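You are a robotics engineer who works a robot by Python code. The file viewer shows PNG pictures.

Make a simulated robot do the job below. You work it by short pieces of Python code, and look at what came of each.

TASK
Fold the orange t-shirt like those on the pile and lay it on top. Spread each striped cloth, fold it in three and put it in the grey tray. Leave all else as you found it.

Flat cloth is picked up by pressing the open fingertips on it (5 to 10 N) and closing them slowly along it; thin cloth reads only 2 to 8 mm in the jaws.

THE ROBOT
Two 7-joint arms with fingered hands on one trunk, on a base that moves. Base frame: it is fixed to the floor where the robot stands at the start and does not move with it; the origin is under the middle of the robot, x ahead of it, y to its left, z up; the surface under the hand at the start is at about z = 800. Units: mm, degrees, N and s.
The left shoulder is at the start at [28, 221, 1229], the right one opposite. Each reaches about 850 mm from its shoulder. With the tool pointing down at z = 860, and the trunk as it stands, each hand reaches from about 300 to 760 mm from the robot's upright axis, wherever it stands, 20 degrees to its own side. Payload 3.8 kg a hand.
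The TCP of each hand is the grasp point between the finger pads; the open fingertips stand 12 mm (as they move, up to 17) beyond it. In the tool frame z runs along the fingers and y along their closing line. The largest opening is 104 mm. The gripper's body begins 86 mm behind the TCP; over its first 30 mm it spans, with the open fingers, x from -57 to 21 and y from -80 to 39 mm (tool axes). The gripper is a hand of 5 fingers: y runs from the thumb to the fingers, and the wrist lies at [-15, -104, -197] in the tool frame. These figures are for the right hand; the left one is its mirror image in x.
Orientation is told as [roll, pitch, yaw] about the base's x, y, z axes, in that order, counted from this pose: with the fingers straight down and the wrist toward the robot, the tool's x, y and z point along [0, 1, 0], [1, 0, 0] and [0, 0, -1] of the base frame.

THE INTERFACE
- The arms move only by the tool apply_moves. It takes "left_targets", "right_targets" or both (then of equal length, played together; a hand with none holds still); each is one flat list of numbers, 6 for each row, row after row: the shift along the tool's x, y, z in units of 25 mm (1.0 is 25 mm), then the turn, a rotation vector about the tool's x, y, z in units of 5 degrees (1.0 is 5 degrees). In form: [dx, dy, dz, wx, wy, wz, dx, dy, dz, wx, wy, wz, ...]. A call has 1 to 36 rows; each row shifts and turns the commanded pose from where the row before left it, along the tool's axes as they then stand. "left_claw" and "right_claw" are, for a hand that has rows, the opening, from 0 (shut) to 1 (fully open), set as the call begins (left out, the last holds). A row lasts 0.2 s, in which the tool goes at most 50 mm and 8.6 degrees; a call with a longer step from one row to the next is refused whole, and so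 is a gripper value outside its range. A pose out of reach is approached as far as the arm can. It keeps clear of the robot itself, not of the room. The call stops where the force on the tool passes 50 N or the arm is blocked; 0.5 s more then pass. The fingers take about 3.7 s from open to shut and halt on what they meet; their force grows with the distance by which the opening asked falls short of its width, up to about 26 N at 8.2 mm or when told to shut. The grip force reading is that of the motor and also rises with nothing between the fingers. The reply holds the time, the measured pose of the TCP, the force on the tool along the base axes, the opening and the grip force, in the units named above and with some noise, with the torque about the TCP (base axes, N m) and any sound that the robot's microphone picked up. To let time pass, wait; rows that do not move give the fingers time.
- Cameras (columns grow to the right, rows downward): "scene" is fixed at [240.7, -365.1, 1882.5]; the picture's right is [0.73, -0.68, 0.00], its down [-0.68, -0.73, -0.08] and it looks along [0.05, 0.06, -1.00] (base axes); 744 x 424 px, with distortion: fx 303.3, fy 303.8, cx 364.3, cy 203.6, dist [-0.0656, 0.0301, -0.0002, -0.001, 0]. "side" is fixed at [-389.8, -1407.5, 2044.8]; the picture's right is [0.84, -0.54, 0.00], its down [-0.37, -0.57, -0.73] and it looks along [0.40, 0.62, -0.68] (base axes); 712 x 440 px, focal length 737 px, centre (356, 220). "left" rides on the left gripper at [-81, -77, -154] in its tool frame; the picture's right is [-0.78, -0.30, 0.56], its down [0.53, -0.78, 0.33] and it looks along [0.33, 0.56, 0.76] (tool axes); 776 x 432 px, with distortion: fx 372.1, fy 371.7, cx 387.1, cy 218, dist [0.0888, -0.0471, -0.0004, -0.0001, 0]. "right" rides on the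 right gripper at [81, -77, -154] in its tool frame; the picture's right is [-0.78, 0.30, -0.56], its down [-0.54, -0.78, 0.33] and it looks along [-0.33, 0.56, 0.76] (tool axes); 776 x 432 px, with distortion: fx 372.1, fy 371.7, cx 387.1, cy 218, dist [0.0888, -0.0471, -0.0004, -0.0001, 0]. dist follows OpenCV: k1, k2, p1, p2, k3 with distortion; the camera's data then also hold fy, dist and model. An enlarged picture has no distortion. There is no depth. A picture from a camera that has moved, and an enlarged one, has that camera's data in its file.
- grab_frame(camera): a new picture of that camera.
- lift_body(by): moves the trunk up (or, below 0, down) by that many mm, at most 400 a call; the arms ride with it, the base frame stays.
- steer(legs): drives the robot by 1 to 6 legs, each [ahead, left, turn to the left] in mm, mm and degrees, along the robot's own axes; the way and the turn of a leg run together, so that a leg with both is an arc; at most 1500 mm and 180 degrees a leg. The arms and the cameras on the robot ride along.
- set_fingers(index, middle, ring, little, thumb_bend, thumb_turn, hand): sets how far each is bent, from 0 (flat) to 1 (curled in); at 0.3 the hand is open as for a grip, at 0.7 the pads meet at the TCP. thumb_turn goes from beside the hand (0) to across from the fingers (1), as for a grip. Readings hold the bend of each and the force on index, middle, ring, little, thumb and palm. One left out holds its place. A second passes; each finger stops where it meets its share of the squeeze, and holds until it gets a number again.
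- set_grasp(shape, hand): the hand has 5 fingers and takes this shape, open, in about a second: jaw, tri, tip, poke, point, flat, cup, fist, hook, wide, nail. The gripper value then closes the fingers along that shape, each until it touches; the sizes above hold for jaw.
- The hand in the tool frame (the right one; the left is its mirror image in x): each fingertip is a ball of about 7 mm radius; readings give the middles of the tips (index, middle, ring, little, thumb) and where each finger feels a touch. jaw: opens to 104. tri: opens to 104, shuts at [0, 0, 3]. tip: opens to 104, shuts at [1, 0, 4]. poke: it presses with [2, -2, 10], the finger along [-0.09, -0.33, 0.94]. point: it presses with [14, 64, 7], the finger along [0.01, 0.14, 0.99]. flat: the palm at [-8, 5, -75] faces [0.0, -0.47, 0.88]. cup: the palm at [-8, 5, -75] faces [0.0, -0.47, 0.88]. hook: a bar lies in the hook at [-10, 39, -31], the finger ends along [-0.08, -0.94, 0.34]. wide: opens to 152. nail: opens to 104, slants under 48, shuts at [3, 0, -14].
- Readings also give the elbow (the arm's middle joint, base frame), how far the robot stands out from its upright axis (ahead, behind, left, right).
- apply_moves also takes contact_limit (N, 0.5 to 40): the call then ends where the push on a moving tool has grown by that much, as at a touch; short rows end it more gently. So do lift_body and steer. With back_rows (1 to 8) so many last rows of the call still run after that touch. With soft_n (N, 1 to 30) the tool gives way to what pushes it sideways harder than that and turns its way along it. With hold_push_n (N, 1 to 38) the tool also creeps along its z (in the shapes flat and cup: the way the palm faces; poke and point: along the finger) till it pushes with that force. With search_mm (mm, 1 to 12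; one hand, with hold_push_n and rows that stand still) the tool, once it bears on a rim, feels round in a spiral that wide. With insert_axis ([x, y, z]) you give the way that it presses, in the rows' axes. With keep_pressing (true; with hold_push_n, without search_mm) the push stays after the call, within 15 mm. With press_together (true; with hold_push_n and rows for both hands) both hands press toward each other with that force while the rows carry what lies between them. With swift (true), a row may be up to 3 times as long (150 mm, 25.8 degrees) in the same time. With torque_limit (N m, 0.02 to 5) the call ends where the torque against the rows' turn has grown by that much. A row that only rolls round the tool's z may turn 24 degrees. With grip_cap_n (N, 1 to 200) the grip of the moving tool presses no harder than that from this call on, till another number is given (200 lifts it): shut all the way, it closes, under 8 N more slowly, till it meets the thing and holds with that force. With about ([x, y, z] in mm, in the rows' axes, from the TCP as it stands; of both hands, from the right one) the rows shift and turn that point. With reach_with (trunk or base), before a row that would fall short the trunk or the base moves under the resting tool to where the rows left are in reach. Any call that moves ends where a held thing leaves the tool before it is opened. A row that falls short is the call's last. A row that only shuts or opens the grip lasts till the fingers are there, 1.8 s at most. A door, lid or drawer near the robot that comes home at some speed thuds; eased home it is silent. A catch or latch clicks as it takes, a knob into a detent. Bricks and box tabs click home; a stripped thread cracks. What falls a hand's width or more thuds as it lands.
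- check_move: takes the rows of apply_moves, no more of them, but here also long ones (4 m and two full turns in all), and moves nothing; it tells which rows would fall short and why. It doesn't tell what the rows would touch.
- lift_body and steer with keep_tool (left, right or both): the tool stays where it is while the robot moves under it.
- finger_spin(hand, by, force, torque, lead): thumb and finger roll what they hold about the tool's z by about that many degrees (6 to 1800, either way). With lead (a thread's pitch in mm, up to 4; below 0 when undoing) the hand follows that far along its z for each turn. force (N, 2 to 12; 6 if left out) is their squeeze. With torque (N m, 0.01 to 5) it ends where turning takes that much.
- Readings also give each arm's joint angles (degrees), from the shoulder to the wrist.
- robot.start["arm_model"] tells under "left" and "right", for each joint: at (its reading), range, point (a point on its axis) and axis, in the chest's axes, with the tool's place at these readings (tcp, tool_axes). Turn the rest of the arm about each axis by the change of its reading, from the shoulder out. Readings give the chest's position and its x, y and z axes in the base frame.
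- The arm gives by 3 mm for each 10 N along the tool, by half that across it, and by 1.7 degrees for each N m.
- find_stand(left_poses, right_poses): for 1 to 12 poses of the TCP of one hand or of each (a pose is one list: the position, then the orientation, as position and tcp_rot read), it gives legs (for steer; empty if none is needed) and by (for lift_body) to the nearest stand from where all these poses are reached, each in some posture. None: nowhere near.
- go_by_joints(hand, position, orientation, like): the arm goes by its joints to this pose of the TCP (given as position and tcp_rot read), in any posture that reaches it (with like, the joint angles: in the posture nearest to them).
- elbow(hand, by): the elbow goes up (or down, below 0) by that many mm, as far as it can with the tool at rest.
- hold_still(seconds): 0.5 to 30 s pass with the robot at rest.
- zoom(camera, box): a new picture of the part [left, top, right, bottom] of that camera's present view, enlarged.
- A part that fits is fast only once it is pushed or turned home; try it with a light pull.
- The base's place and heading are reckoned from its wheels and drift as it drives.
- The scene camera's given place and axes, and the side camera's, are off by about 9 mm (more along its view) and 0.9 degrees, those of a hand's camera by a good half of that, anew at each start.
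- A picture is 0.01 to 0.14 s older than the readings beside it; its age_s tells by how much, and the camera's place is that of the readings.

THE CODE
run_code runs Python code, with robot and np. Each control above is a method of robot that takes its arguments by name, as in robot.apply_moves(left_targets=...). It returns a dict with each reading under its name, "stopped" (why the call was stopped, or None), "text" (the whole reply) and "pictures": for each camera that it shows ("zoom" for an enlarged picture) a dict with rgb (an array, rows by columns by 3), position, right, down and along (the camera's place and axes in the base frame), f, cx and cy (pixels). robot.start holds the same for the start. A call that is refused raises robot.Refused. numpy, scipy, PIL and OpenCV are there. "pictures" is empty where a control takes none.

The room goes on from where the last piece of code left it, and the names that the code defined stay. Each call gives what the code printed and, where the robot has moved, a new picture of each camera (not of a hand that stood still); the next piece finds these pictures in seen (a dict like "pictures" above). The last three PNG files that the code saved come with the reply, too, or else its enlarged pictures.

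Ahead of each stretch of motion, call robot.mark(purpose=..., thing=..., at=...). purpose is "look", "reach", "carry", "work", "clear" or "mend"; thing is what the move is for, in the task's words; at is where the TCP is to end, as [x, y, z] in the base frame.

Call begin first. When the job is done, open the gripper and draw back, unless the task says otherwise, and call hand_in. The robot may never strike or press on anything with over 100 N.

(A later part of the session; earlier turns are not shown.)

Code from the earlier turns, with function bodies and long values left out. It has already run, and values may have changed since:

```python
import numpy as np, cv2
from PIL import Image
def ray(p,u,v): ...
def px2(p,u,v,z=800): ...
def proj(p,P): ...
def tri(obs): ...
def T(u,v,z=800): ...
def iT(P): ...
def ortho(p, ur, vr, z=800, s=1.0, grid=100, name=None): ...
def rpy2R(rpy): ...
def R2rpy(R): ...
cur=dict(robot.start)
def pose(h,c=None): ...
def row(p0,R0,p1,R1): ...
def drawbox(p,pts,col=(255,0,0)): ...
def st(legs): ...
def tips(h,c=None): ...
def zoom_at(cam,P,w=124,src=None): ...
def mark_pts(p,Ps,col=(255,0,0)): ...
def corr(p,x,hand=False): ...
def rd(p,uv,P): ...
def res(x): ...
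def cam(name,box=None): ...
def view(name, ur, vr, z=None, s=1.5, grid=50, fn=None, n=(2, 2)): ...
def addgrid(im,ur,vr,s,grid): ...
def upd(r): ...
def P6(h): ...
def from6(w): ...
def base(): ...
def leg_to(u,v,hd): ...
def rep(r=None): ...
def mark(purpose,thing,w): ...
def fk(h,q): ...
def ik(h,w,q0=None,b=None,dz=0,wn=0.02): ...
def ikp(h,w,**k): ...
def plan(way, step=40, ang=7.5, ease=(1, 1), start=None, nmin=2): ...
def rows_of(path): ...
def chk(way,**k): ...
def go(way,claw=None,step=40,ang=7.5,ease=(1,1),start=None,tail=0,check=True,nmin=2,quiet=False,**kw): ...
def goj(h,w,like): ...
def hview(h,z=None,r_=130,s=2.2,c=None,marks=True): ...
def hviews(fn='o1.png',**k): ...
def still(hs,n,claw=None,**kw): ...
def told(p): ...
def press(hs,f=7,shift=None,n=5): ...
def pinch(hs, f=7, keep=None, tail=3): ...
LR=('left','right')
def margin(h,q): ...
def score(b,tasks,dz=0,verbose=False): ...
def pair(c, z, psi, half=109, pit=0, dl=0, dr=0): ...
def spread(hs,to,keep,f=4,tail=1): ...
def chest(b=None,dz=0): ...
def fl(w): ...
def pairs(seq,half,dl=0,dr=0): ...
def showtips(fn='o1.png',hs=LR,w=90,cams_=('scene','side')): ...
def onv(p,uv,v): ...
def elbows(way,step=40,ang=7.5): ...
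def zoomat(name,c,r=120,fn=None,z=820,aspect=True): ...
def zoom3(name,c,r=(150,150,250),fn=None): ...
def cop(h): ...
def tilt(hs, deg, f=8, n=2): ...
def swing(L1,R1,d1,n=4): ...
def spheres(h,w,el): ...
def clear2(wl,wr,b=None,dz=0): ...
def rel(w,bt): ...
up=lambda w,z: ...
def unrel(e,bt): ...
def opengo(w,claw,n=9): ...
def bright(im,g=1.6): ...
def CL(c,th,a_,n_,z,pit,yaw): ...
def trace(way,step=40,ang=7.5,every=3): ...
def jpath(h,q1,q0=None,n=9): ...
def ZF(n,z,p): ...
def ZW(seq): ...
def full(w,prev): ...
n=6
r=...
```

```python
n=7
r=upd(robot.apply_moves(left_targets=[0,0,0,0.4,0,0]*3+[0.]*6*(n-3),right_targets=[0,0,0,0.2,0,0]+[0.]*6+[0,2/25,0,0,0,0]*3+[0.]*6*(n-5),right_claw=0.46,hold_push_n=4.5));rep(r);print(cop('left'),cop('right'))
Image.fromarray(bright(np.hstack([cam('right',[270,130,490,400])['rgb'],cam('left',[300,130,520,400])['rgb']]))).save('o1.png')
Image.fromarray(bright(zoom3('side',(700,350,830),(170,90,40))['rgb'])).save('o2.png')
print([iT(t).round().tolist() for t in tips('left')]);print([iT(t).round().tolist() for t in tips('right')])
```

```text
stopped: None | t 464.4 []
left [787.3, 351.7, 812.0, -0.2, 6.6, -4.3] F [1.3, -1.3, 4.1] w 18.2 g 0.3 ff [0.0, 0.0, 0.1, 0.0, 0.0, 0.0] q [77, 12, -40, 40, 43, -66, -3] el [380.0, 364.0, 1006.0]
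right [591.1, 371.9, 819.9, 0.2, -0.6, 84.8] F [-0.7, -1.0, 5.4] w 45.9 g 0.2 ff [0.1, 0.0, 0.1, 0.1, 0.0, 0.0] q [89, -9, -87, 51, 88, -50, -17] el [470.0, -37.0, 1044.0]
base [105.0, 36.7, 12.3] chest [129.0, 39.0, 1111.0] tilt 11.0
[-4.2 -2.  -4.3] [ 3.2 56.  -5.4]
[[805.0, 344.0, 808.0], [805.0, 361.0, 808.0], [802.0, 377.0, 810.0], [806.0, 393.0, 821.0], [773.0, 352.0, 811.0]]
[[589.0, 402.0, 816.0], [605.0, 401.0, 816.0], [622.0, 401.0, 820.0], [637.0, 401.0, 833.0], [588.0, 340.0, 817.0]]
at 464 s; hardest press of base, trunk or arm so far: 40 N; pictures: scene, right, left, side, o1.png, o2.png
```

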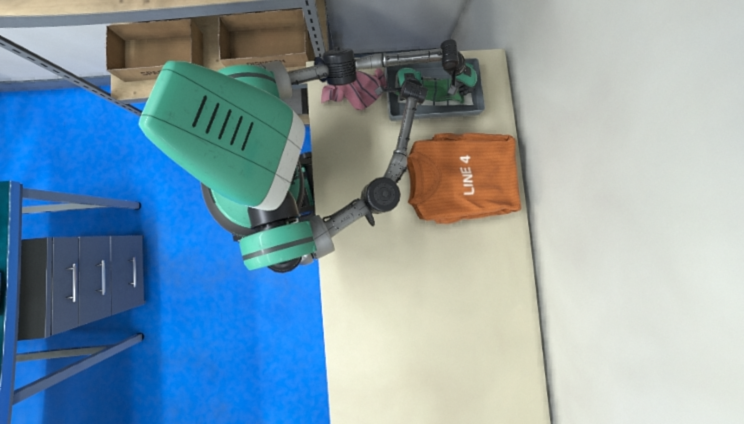

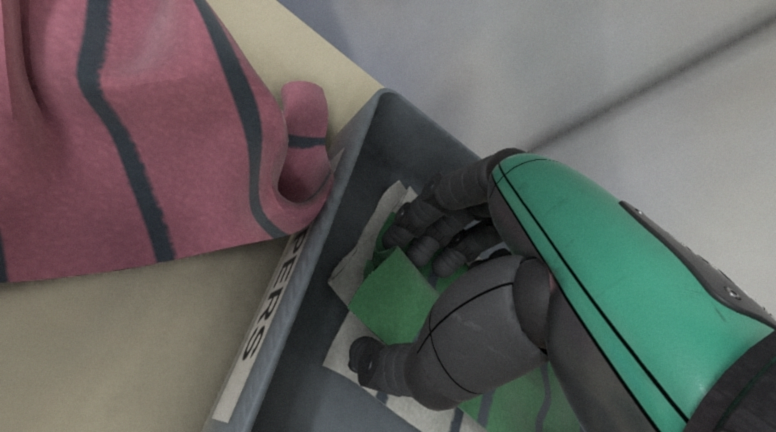

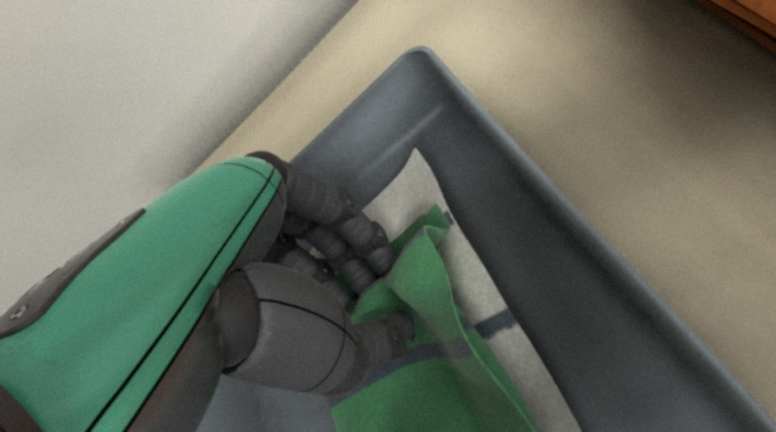

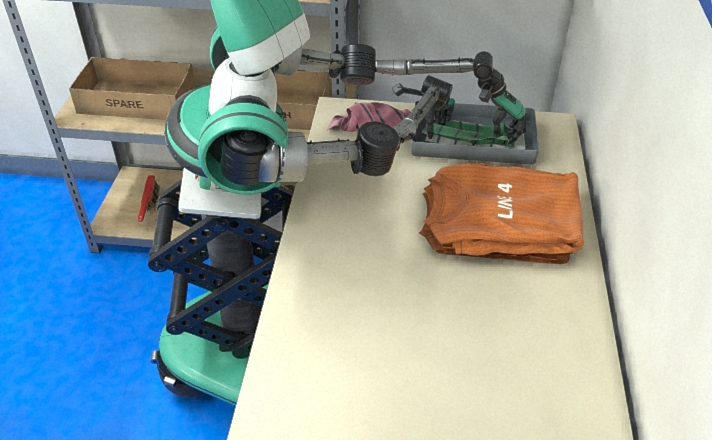

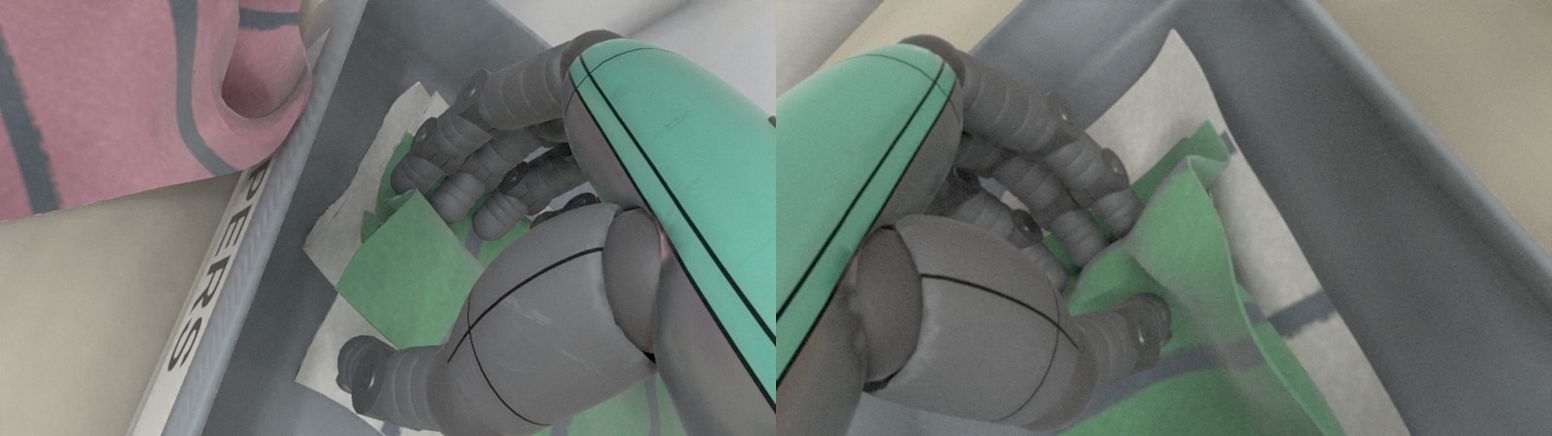

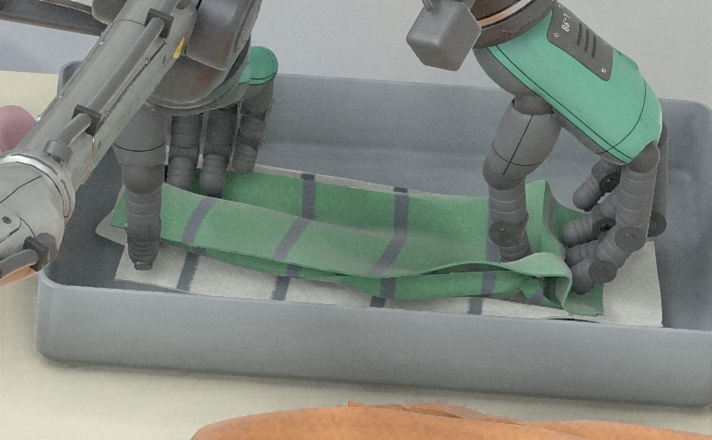

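```python
mark('work','green striped cloth',(802,351,814))
p,R=pose('left');d=R.T@T(15,0,0)/25/5
r=upd(robot.apply_moves(left_targets=[0.]*6*3+[float(x) for x in list(d)+[0,0,0]]*5+[0.]*6,left_claw=0.58,hold_push_n=4));rep(r);print(cop('left'),cop('right'))
Image.fromarray(bright(np.hstack([cam('right',[270,130,490,400])['rgb'],cam('left',[300,130,520,400])['rgb']]))).save('o1.png')
Image.fromarray(bright(zoom3('side',(700,350,830),(170,90,40))['rgb'])).save('o2.png')
print([iT(t).round().tolist() for t in tips('left')]);print([iT(t).round().tolist() for t in tips('right')])
```

```text
stopped: None | t 467.6 []
left [801.9, 351.0, 812.0, -0.2, 6.8, -4.4] F [-0.9, 0.7, 3.8] w 42.6 g 1.0 ff [0.0, 0.0, 0.0, 0.1, 0.0, 0.1] q [83, 7, -39, 26, 43, -62, -8] el [397.0, 340.0, 1033.0]
right [591.2, 371.6, 819.6, 0.2, -0.5, 84.7] F [-0.8, -1.3, 4.4] w 47.9 g 0.0 ff [0.0, 0.0, 0.1, 0.0, 0.0, 0.1] q [89, -9, -87, 51, 88, -50, -17] el [470.0, -37.0, 1044.0]
base [104.9, 36.7, 12.3] chest [129.0, 39.0, 1111.0] tilt 11.0
[-0.3 24.2 -3.6] [-5.  56.4 -4.4]
[[828.0, 343.0, 805.0], [830.0, 361.0, 806.0], [827.0, 376.0, 809.0], [832.0, 391.0, 820.0], [775.0, 353.0, 813.0]]
[[588.0, 403.0, 816.0], [605.0, 401.0, 816.0], [622.0, 400.0, 820.0], [637.0, 400.0, 832.0], [588.0, 340.0, 816.0]]
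at 468 s; hardest press of base, trunk or arm so far: 40 N; pictures: scene, left, side, o1.png, o2.png
```

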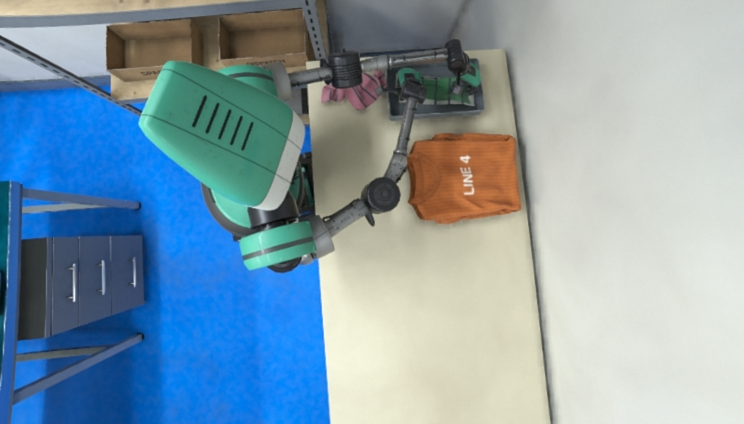

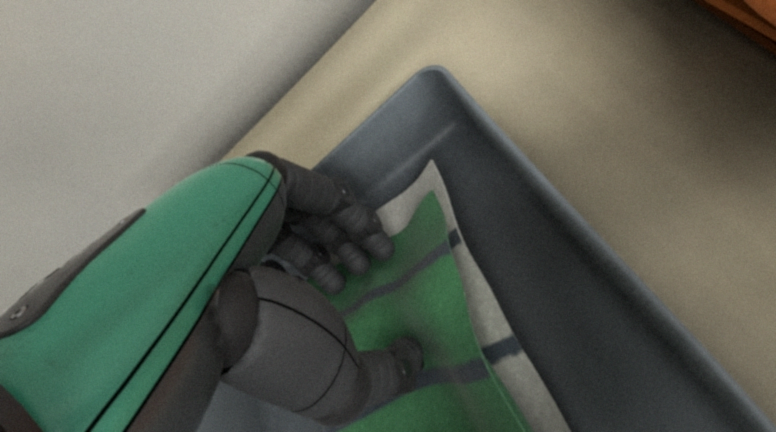

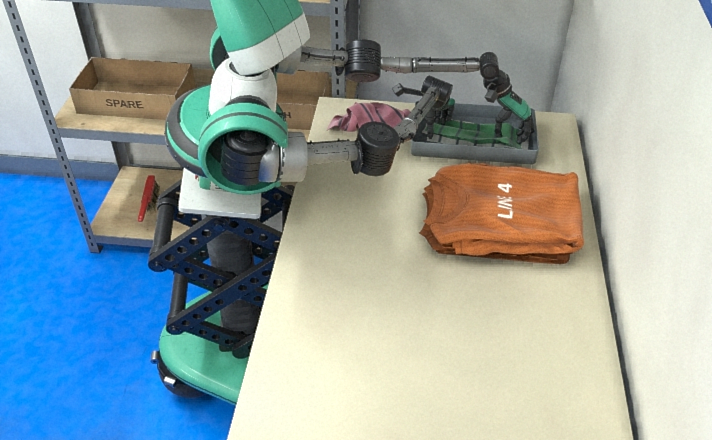

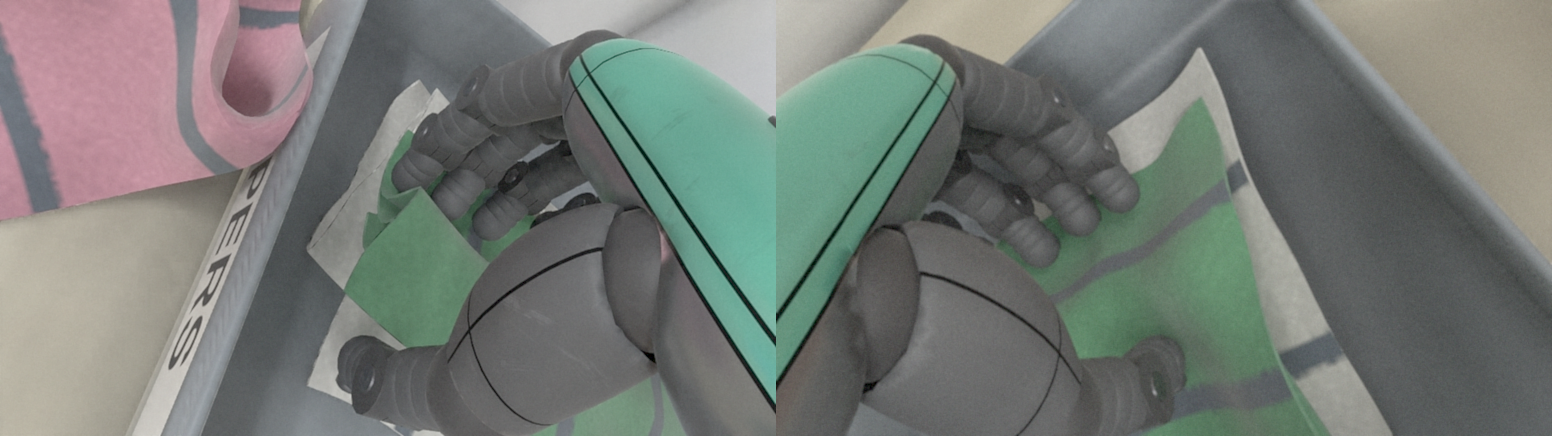

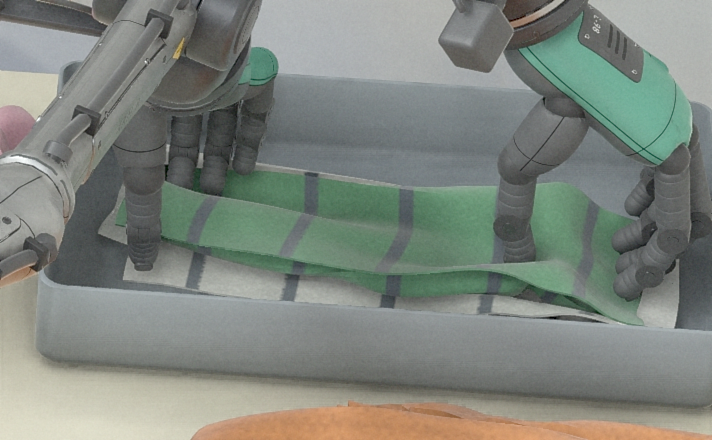

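```python
RC=cam('right',[300,180,480,380]);Image.fromarray(bright(RC['rgb'])).save('o1.png')
SZ=told(zoom3('side',(600,360,825),(60,50,20)));Image.fromarray(bright(SZ['rgb'])).save('o2.png')
a=ortho(cam('right'),(540,720),(290,450),815,4,grid=20);Image.fromarray(bright(a)).save('o3.png')
```

```text
at 468 s; hardest press of base, trunk or arm so far: 40 N; pictures: o1.png, o2.png, o3.png
```

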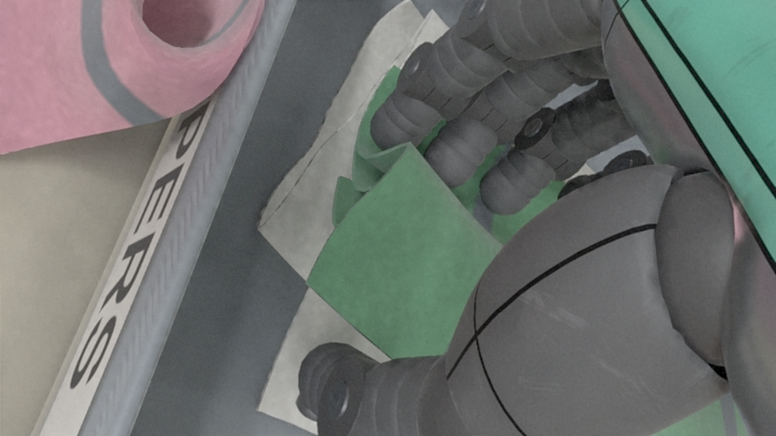

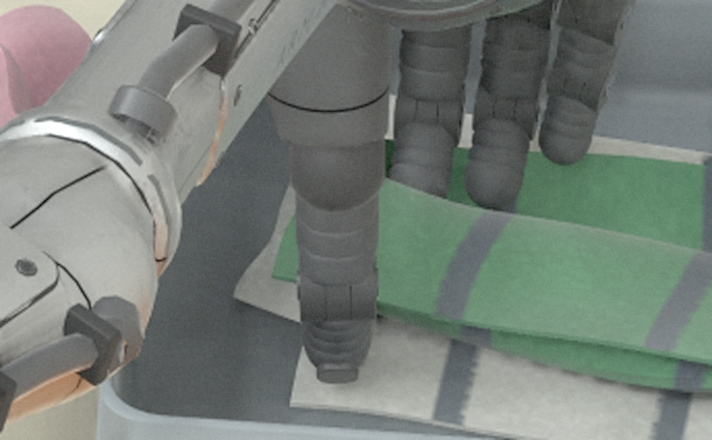

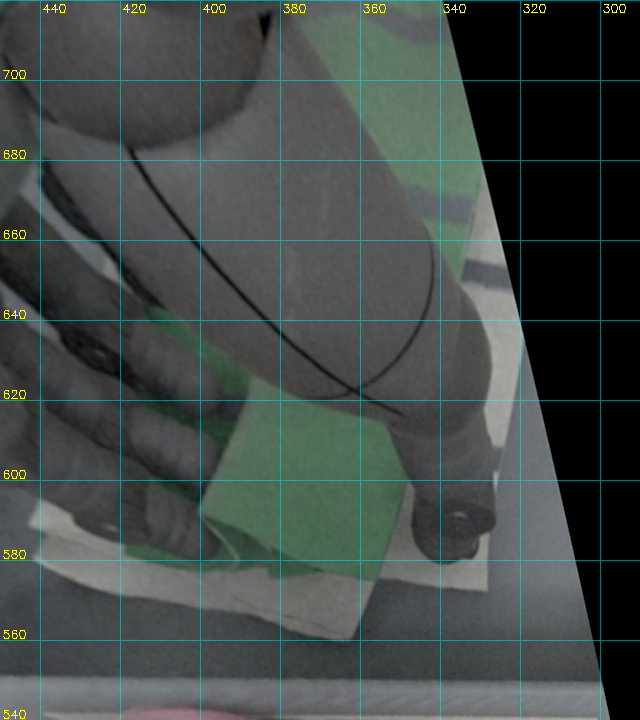

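```python
mark('mend','green striped cloth',(591,372,821))
r=upd(robot.apply_moves(right_targets=[0,0,0,1.0,0,0]*3,about=[0,31,4]));rep(r)
r=upd(robot.set_fingers(thumb_bend=0.69,hand='right'));print([iT(t).round().tolist() for t in tips('right')])
a=bright(cam('right',[300,180,480,380])['rgb'])
r=upd(robot.apply_moves(right_targets=[0,0,0,-1.1,0,0]*3+[0.]*12,about=[0,31,4],hold_push_n=4.5));rep(r);print(cop('right'));print([iT(t).round().tolist() for t in tips('right')])
Image.fromarray(np.hstack([a,bright(cam('right',[300,180,480,380])['rgb'])])).save('o1.png')
SZ=told(zoom3('side',(600,360,825),(60,50,20)));Image.fromarray(bright(SZ['rgb'])).save('o2.png')
```

```text
stopped: None | t 468.8 []
left [802.0, 351.1, 812.0, -0.2, 6.8, -4.4] F [-0.9, 0.2, 4.1] w 42.6 g 0.4 ff [0.0, 0.1, 0.1, 0.0, 0.0, 0.0] q [83, 7, -39, 26, 43, -62, -8] el [397.0, 340.0, 1034.0]
right [591.1, 373.0, 822.9, 0.1, 6.9, 85.0] F [-1.5, 0.3, 3.0] w 47.9 g 0.0 ff [0.1, 0.0, 0.0, 0.0, 0.0, 0.0] q [91, -18, -87, 38, 89, -58, -20] el [449.0, 1.0, 1057.0]
base [104.9, 36.7, 12.3] chest [129.0, 39.0, 1111.0] tilt 11.0
[[588.0, 404.0, 815.0], [606.0, 404.0, 815.0], [621.0, 402.0, 820.0], [637.0, 403.0, 832.0], [588.0, 362.0, 821.0]]
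stopped: None | t 471.3 []
left [802.4, 351.2, 812.2, -0.2, 6.7, -4.4] F [-0.1, -0.4, 4.4] w 41.2 g 0.8 ff [0.0, 0.0, 0.1, 0.0, 0.1, 0.0] q [83, 7, -39, 26, 43, -62, -8] el [397.0, 340.0, 1034.0]
right [591.2, 371.0, 819.0, 0.1, -9.3, 84.6] F [-1.3, -1.3, 5.1] w 25.7 g 0.0 ff [0.0, 0.0, 0.1, 0.1, 0.0, 0.1] q [85, -2, -85, 61, 84, -42, -15] el [479.0, -72.0, 1024.0]
base [105.0, 36.7, 12.3] chest [129.0, 39.0, 1111.0] tilt 11.0
[-7.1 17.9 -5.3]
[[588.0, 404.0, 819.0], [606.0, 403.0, 820.0], [623.0, 399.0, 824.0], [637.0, 397.0, 837.0], [589.0, 364.0, 815.0]]
at 471 s; hardest press of base, trunk or arm so far: 40 N; pictures: scene, right, side, o1.png, o2.png
```

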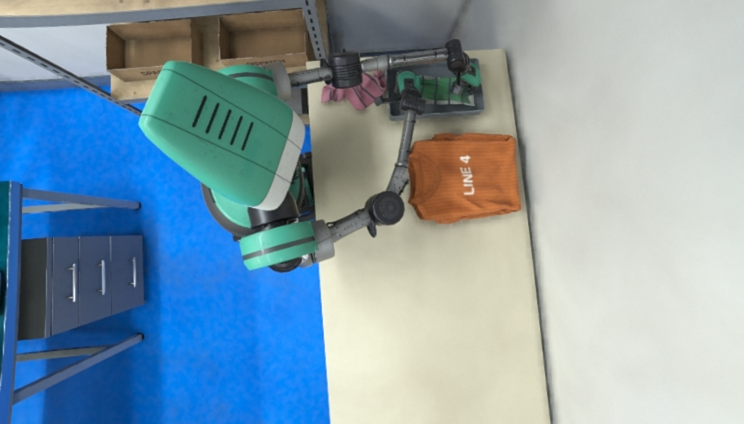

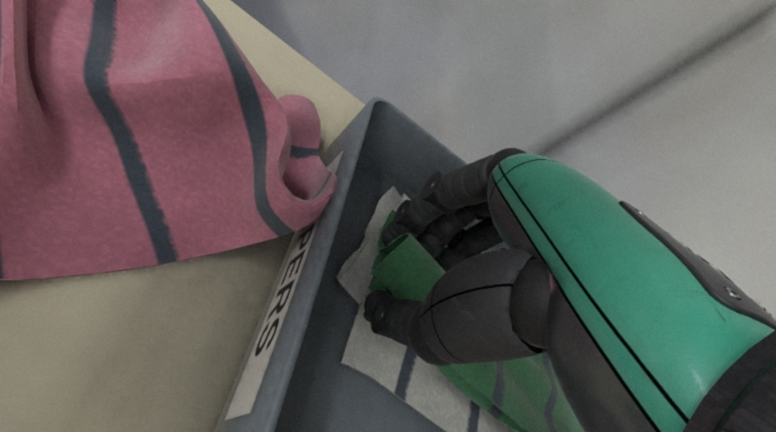

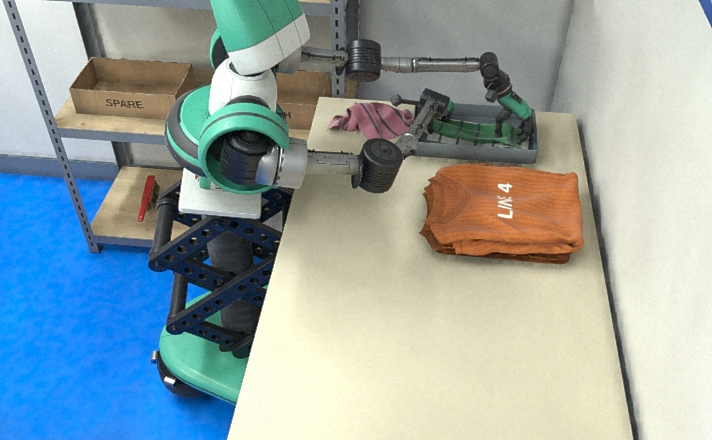

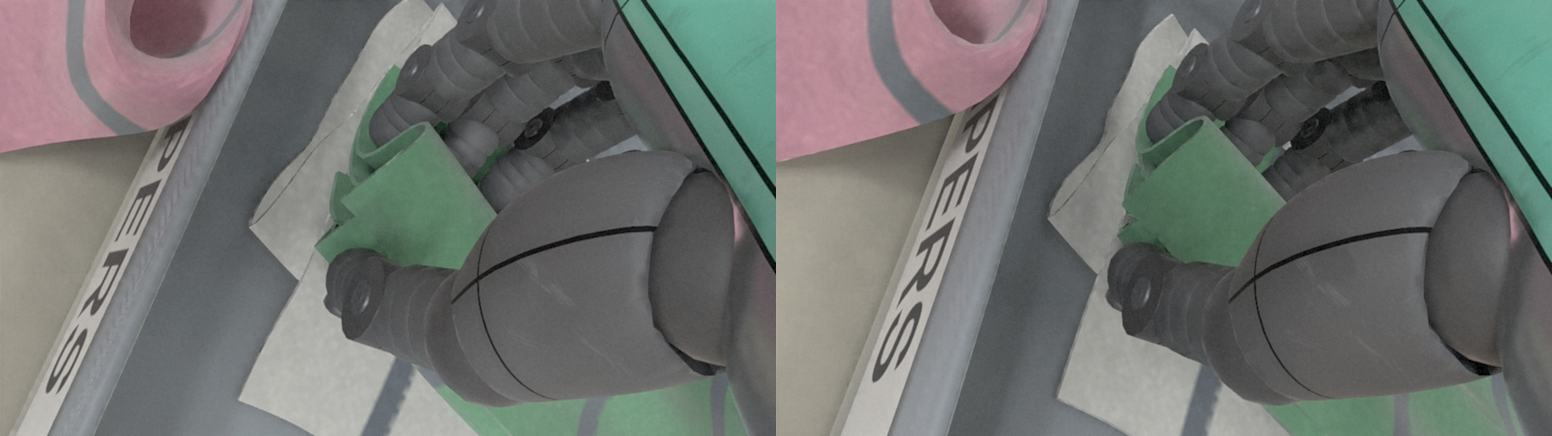

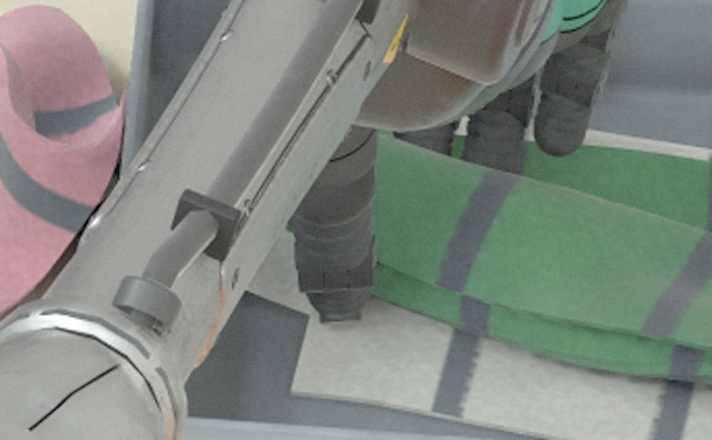

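```python
mark('mend','green striped cloth',(594,371,821))
w=P6('right')
r=go({'right':[(w[0]+3,w[1]-1,w[2]+20,0,-7,85)]},step=12,check=False,quiet=True)
r=upd(robot.set_fingers(thumb_bend=0.8,hand='right'));print([iT(t).round().tolist() for t in tips('right')],cur['right_fingertips'])
Image.fromarray(bright(cam('right',[300,180,480,380])['rgb'])).save('o1.png')
SZ=told(zoom3('side',(600,360,825),(60,50,20)));Image.fromarray(bright(SZ['rgb'])).save('o2.png')
a=ortho(cam('right'),(540,720),(290,450),818,4,grid=20);Image.fromarray(bright(a)).save('o3.png')
```

```text
[[591.0, 403.0, 834.0], [609.0, 402.0, 836.0], [625.0, 399.0, 840.0], [639.0, 398.0, 852.0], [589.0, 381.0, 842.0]] [[5.8, 32.3, 5.3], [-12.2, 32.5, 4.2], [-28.8, 31.2, -0.3], [-42.8, 32.9, -12.6], [5.8, 11.0, -5.1]]
at 473 s; hardest press of base, trunk or arm so far: 40 N; pictures: scene, right, side, o1.png, o2.png, o3.png
```

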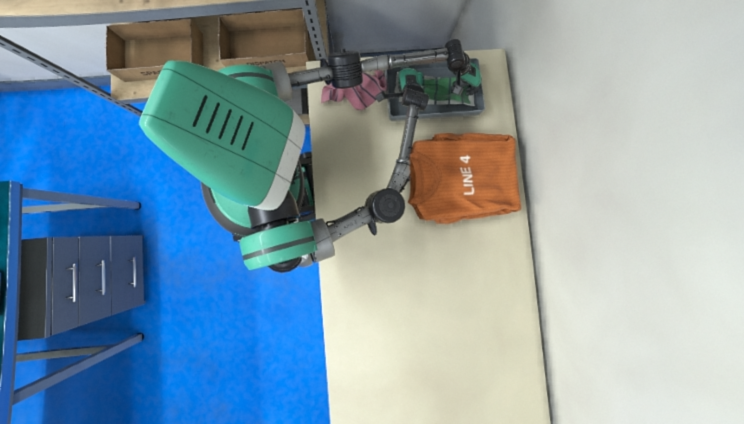

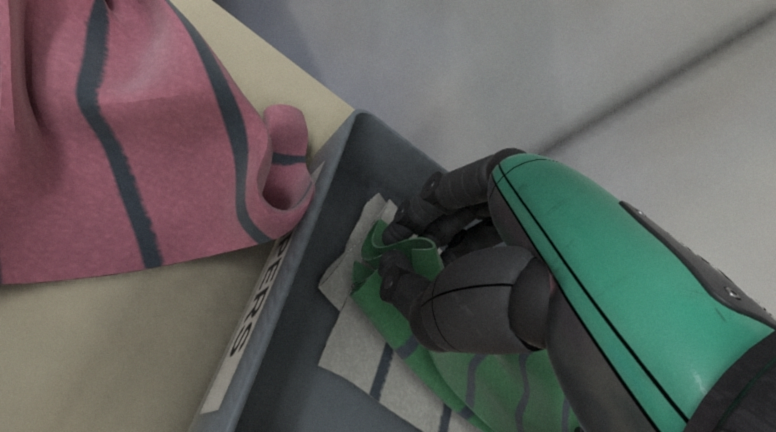

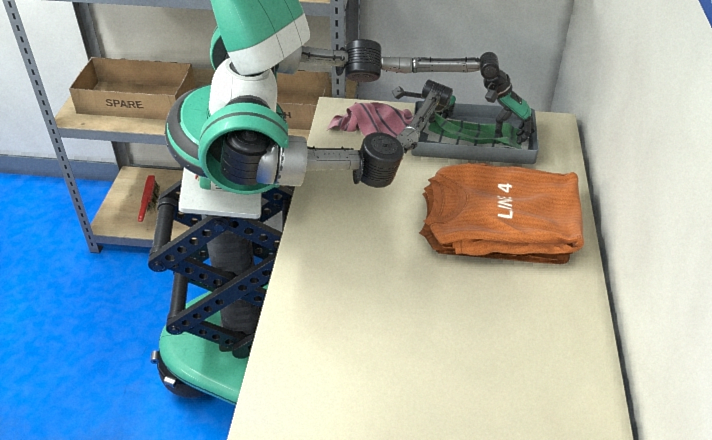

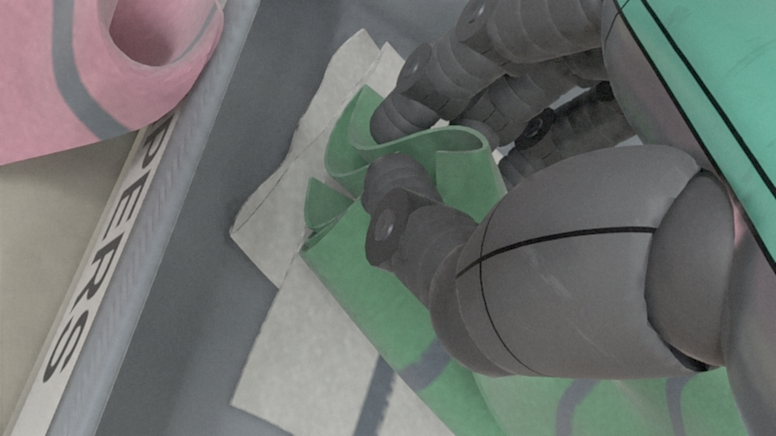

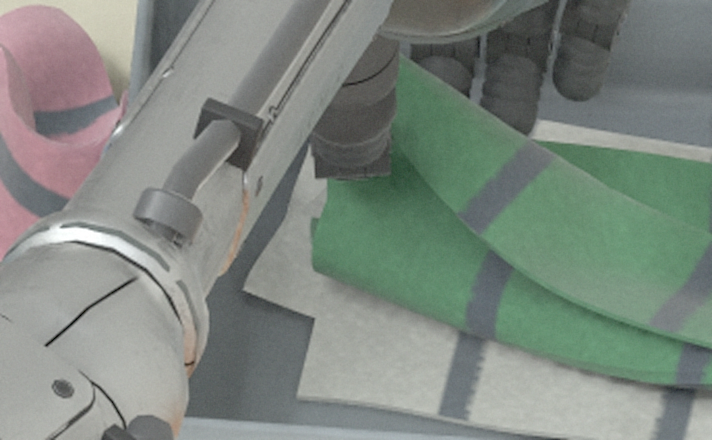

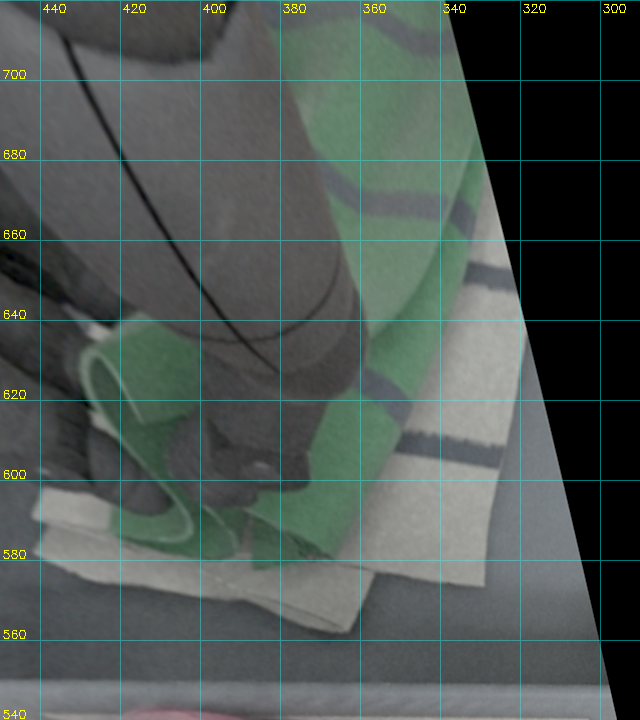

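```python
way={'right':[(595,390,835,0,-2,85),(595,391,826,0,-2,85)]}
if chk(way):
    r=go({'right':[way['right'][0]]},claw={'right':0.14},nmin=6,ease=(0,0),check=False,quiet=True,tail=1);print(r['stopped'])
    print([iT(t).round().tolist() for t in tips('right')])
    a=bright(cam('right',[300,180,480,380])['rgb'])
    r=go({'right':[way['right'][1]]},step=8,check=False,quiet=True)
    r=press(['right'],5,n=4);rep(r);print(cop('right'));print([iT(t).round().tolist() for t in tips('right')])
    Image.fromarray(np.hstack([a,bright(cam('right',[300,180,480,380])['rgb'])])).save('o1.png')
    SZ=told(zoom3('side',(600,360,825),(60,50,20)));Image.fromarray(bright(SZ['rgb'])).save('o2.png')
```

```text
rows 3 ['every row is in reach']
None
[[589.0, 404.0, 832.0], [608.0, 404.0, 831.0], [624.0, 397.0, 835.0], [638.0, 399.0, 847.0], [594.0, 381.0, 832.0]]
stopped: None | t 479.1 []
left [802.5, 351.4, 812.3, -0.2, 6.7, -4.4] F [0.2, -0.5, 4.3] w 40.9 g 0.5 ff [0.0, 0.0, 0.0, 0.1, 0.0, 0.0] q [83, 7, -39, 26, 43, -62, -8] el [397.0, 340.0, 1034.0]
right [595.8, 390.7, 821.8, 0.2, -2.1, 84.9] F [-0.5, 0.0, 4.6] w 10.2 g 0.3 ff [0.0, 0.1, 0.1, 0.1, 0.0, 0.0] q [87, -14, -83, 43, 87, -50, -22] el [458.0, -16.0, 1040.0]
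base [104.9, 36.7, 12.3] chest [129.0, 39.0, 1111.0] tilt 11.0
[ 1.5 15.9 -4.6]
[[591.0, 405.0, 818.0], [608.0, 405.0, 818.0], [625.0, 397.0, 823.0], [639.0, 398.0, 834.0], [594.0, 382.0, 818.0]]
at 479 s; hardest press of base, trunk or arm so far: 40 N; pictures: scene, right, side, o1.png, o2.png
```

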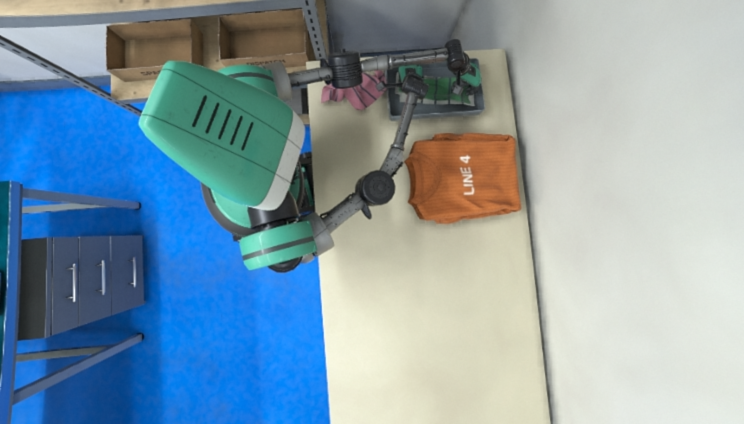

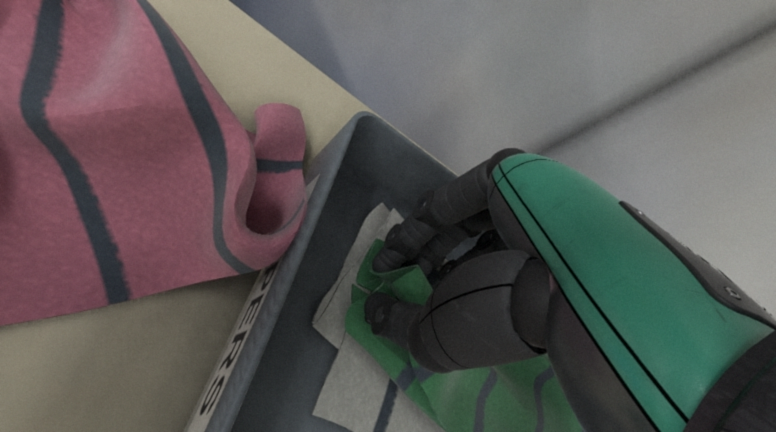

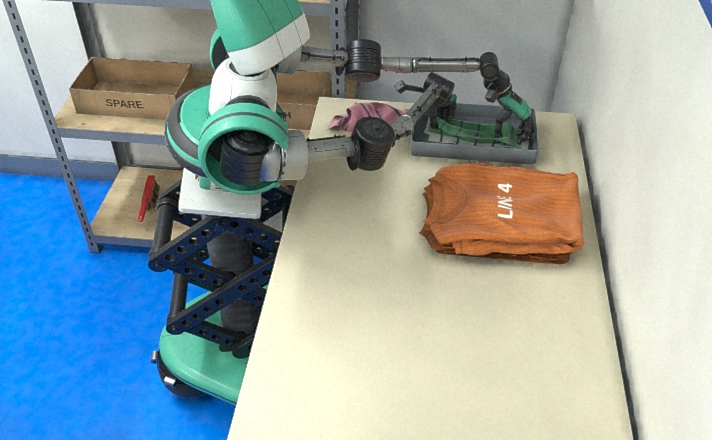

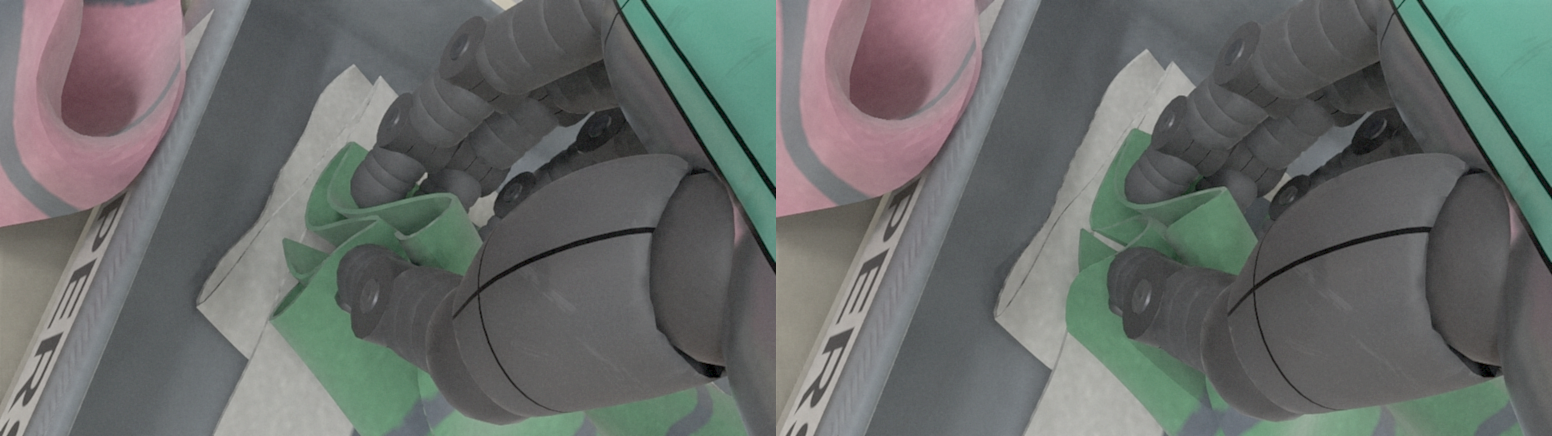

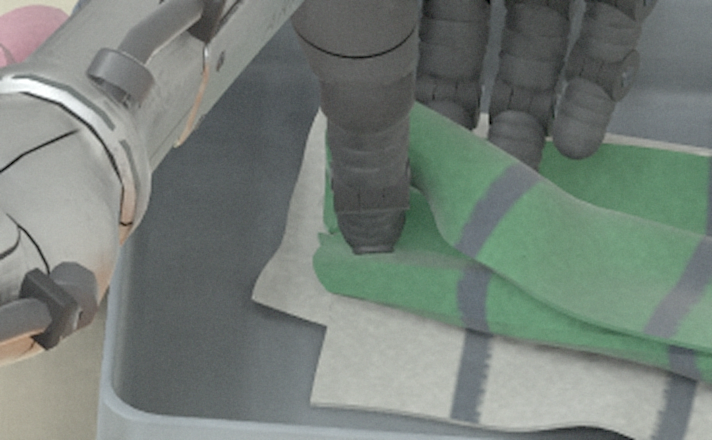

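```python
r=tilt(['right'],{'right':-5},f=5,n=2);print(P6('right').round(1),cop('right'))
r=upd(robot.set_fingers(thumb_bend=0.55,hand='right'));print(cur['right_contact_force'],cop('right'),[iT(t).round().tolist() for t in tips('right')])
Image.fromarray(bright(cam('right',[300,180,480,380])['rgb'])).save('o1.png')
SZ=told(zoom3('side',(600,360,825),(60,50,20)));Image.fromarray(bright(SZ['rgb'])).save('o2.png')
```

```text
[ 5.955e+02  3.900e+02  8.227e+02 -1.000e-01 -6.800e+00  8.470e+01] [ 0.7 29.  -3.8]
[0.3, 1.0, 5.2] [-4.2 -6.2 -5.1] [[591.0, 406.0, 820.0], [608.0, 406.0, 820.0], [624.0, 397.0, 825.0], [639.0, 397.0, 836.0], [595.0, 370.0, 818.0]]
at 481 s; hardest press of base, trunk or arm so far: 40 N; pictures: scene, right, side, o1.png, o2.png
```

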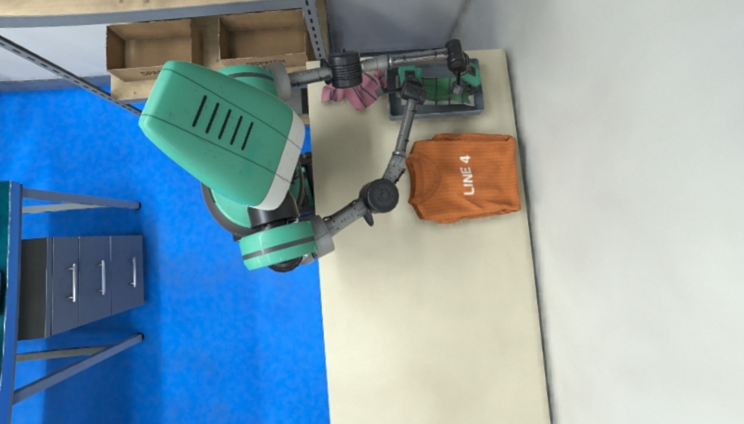

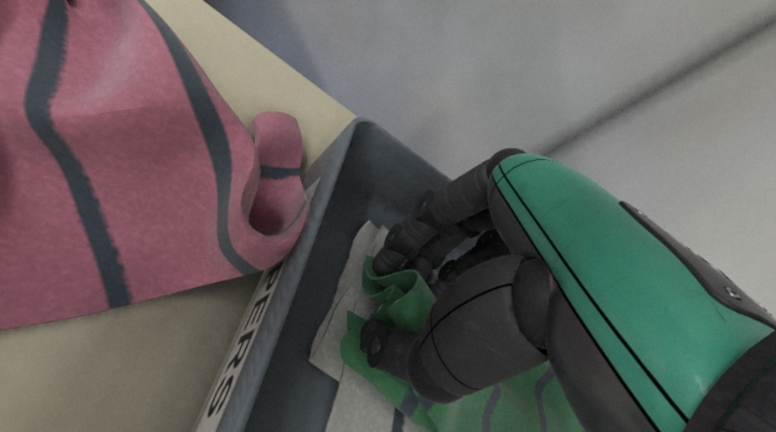

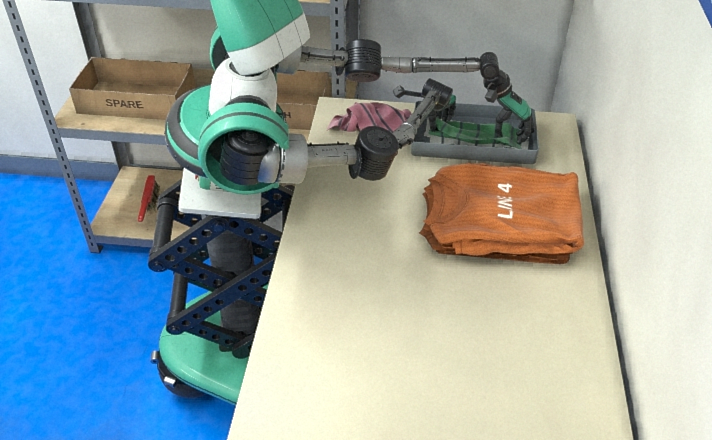

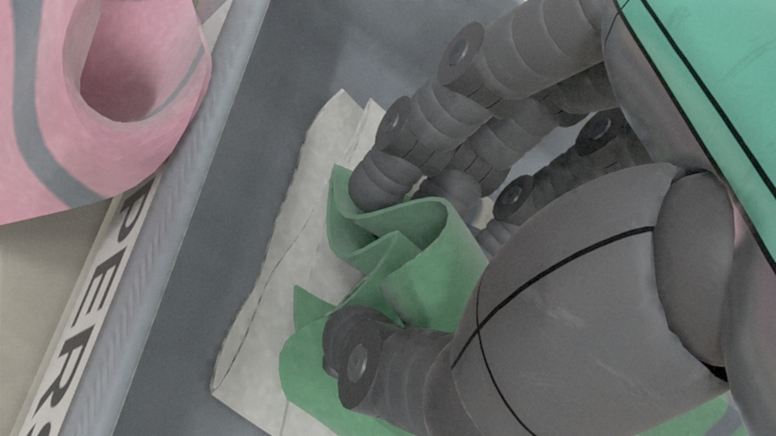

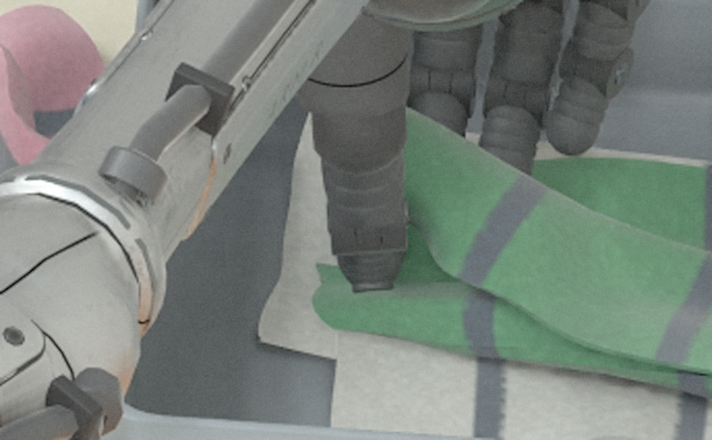

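```python
r=tilt(['right'],{'right':3.5},f=5.5,n=2);print(P6('right').round(1),cop('right'))
r=upd(robot.set_fingers(thumb_bend=0.38,hand='right'));print(cur['right_contact_force'],cop('right'),[iT(t).round().tolist() for t in tips('right')])
Image.fromarray(bright(cam('right',[280,200,500,432])['rgb'])).save('o1.png')
SZ=told(zoom3('side',(620,360,825),(80,60,20)));Image.fromarray(bright(SZ['rgb'])).save('o2.png')
a=ortho(cam('right'),(540,720),(290,450),815,4,grid=20);Image.fromarray(bright(a)).save('o3.png')
```

```text
[ 5.956e+02  3.910e+02  8.215e+02 -1.000e-01 -3.200e+00  8.480e+01] [-9.4 -0.2 -5.4]
[0.2, 1.0, 5.8] [-13.2 -27.1  -5.7] [[591.0, 406.0, 818.0], [608.0, 406.0, 818.0], [625.0, 397.0, 823.0], [639.0, 398.0, 835.0], [598.0, 345.0, 817.0]]
at 483 s; hardest press of base, trunk or arm so far: 40 N; pictures: scene, right, side, o1.png, o2.png, o3.png
```

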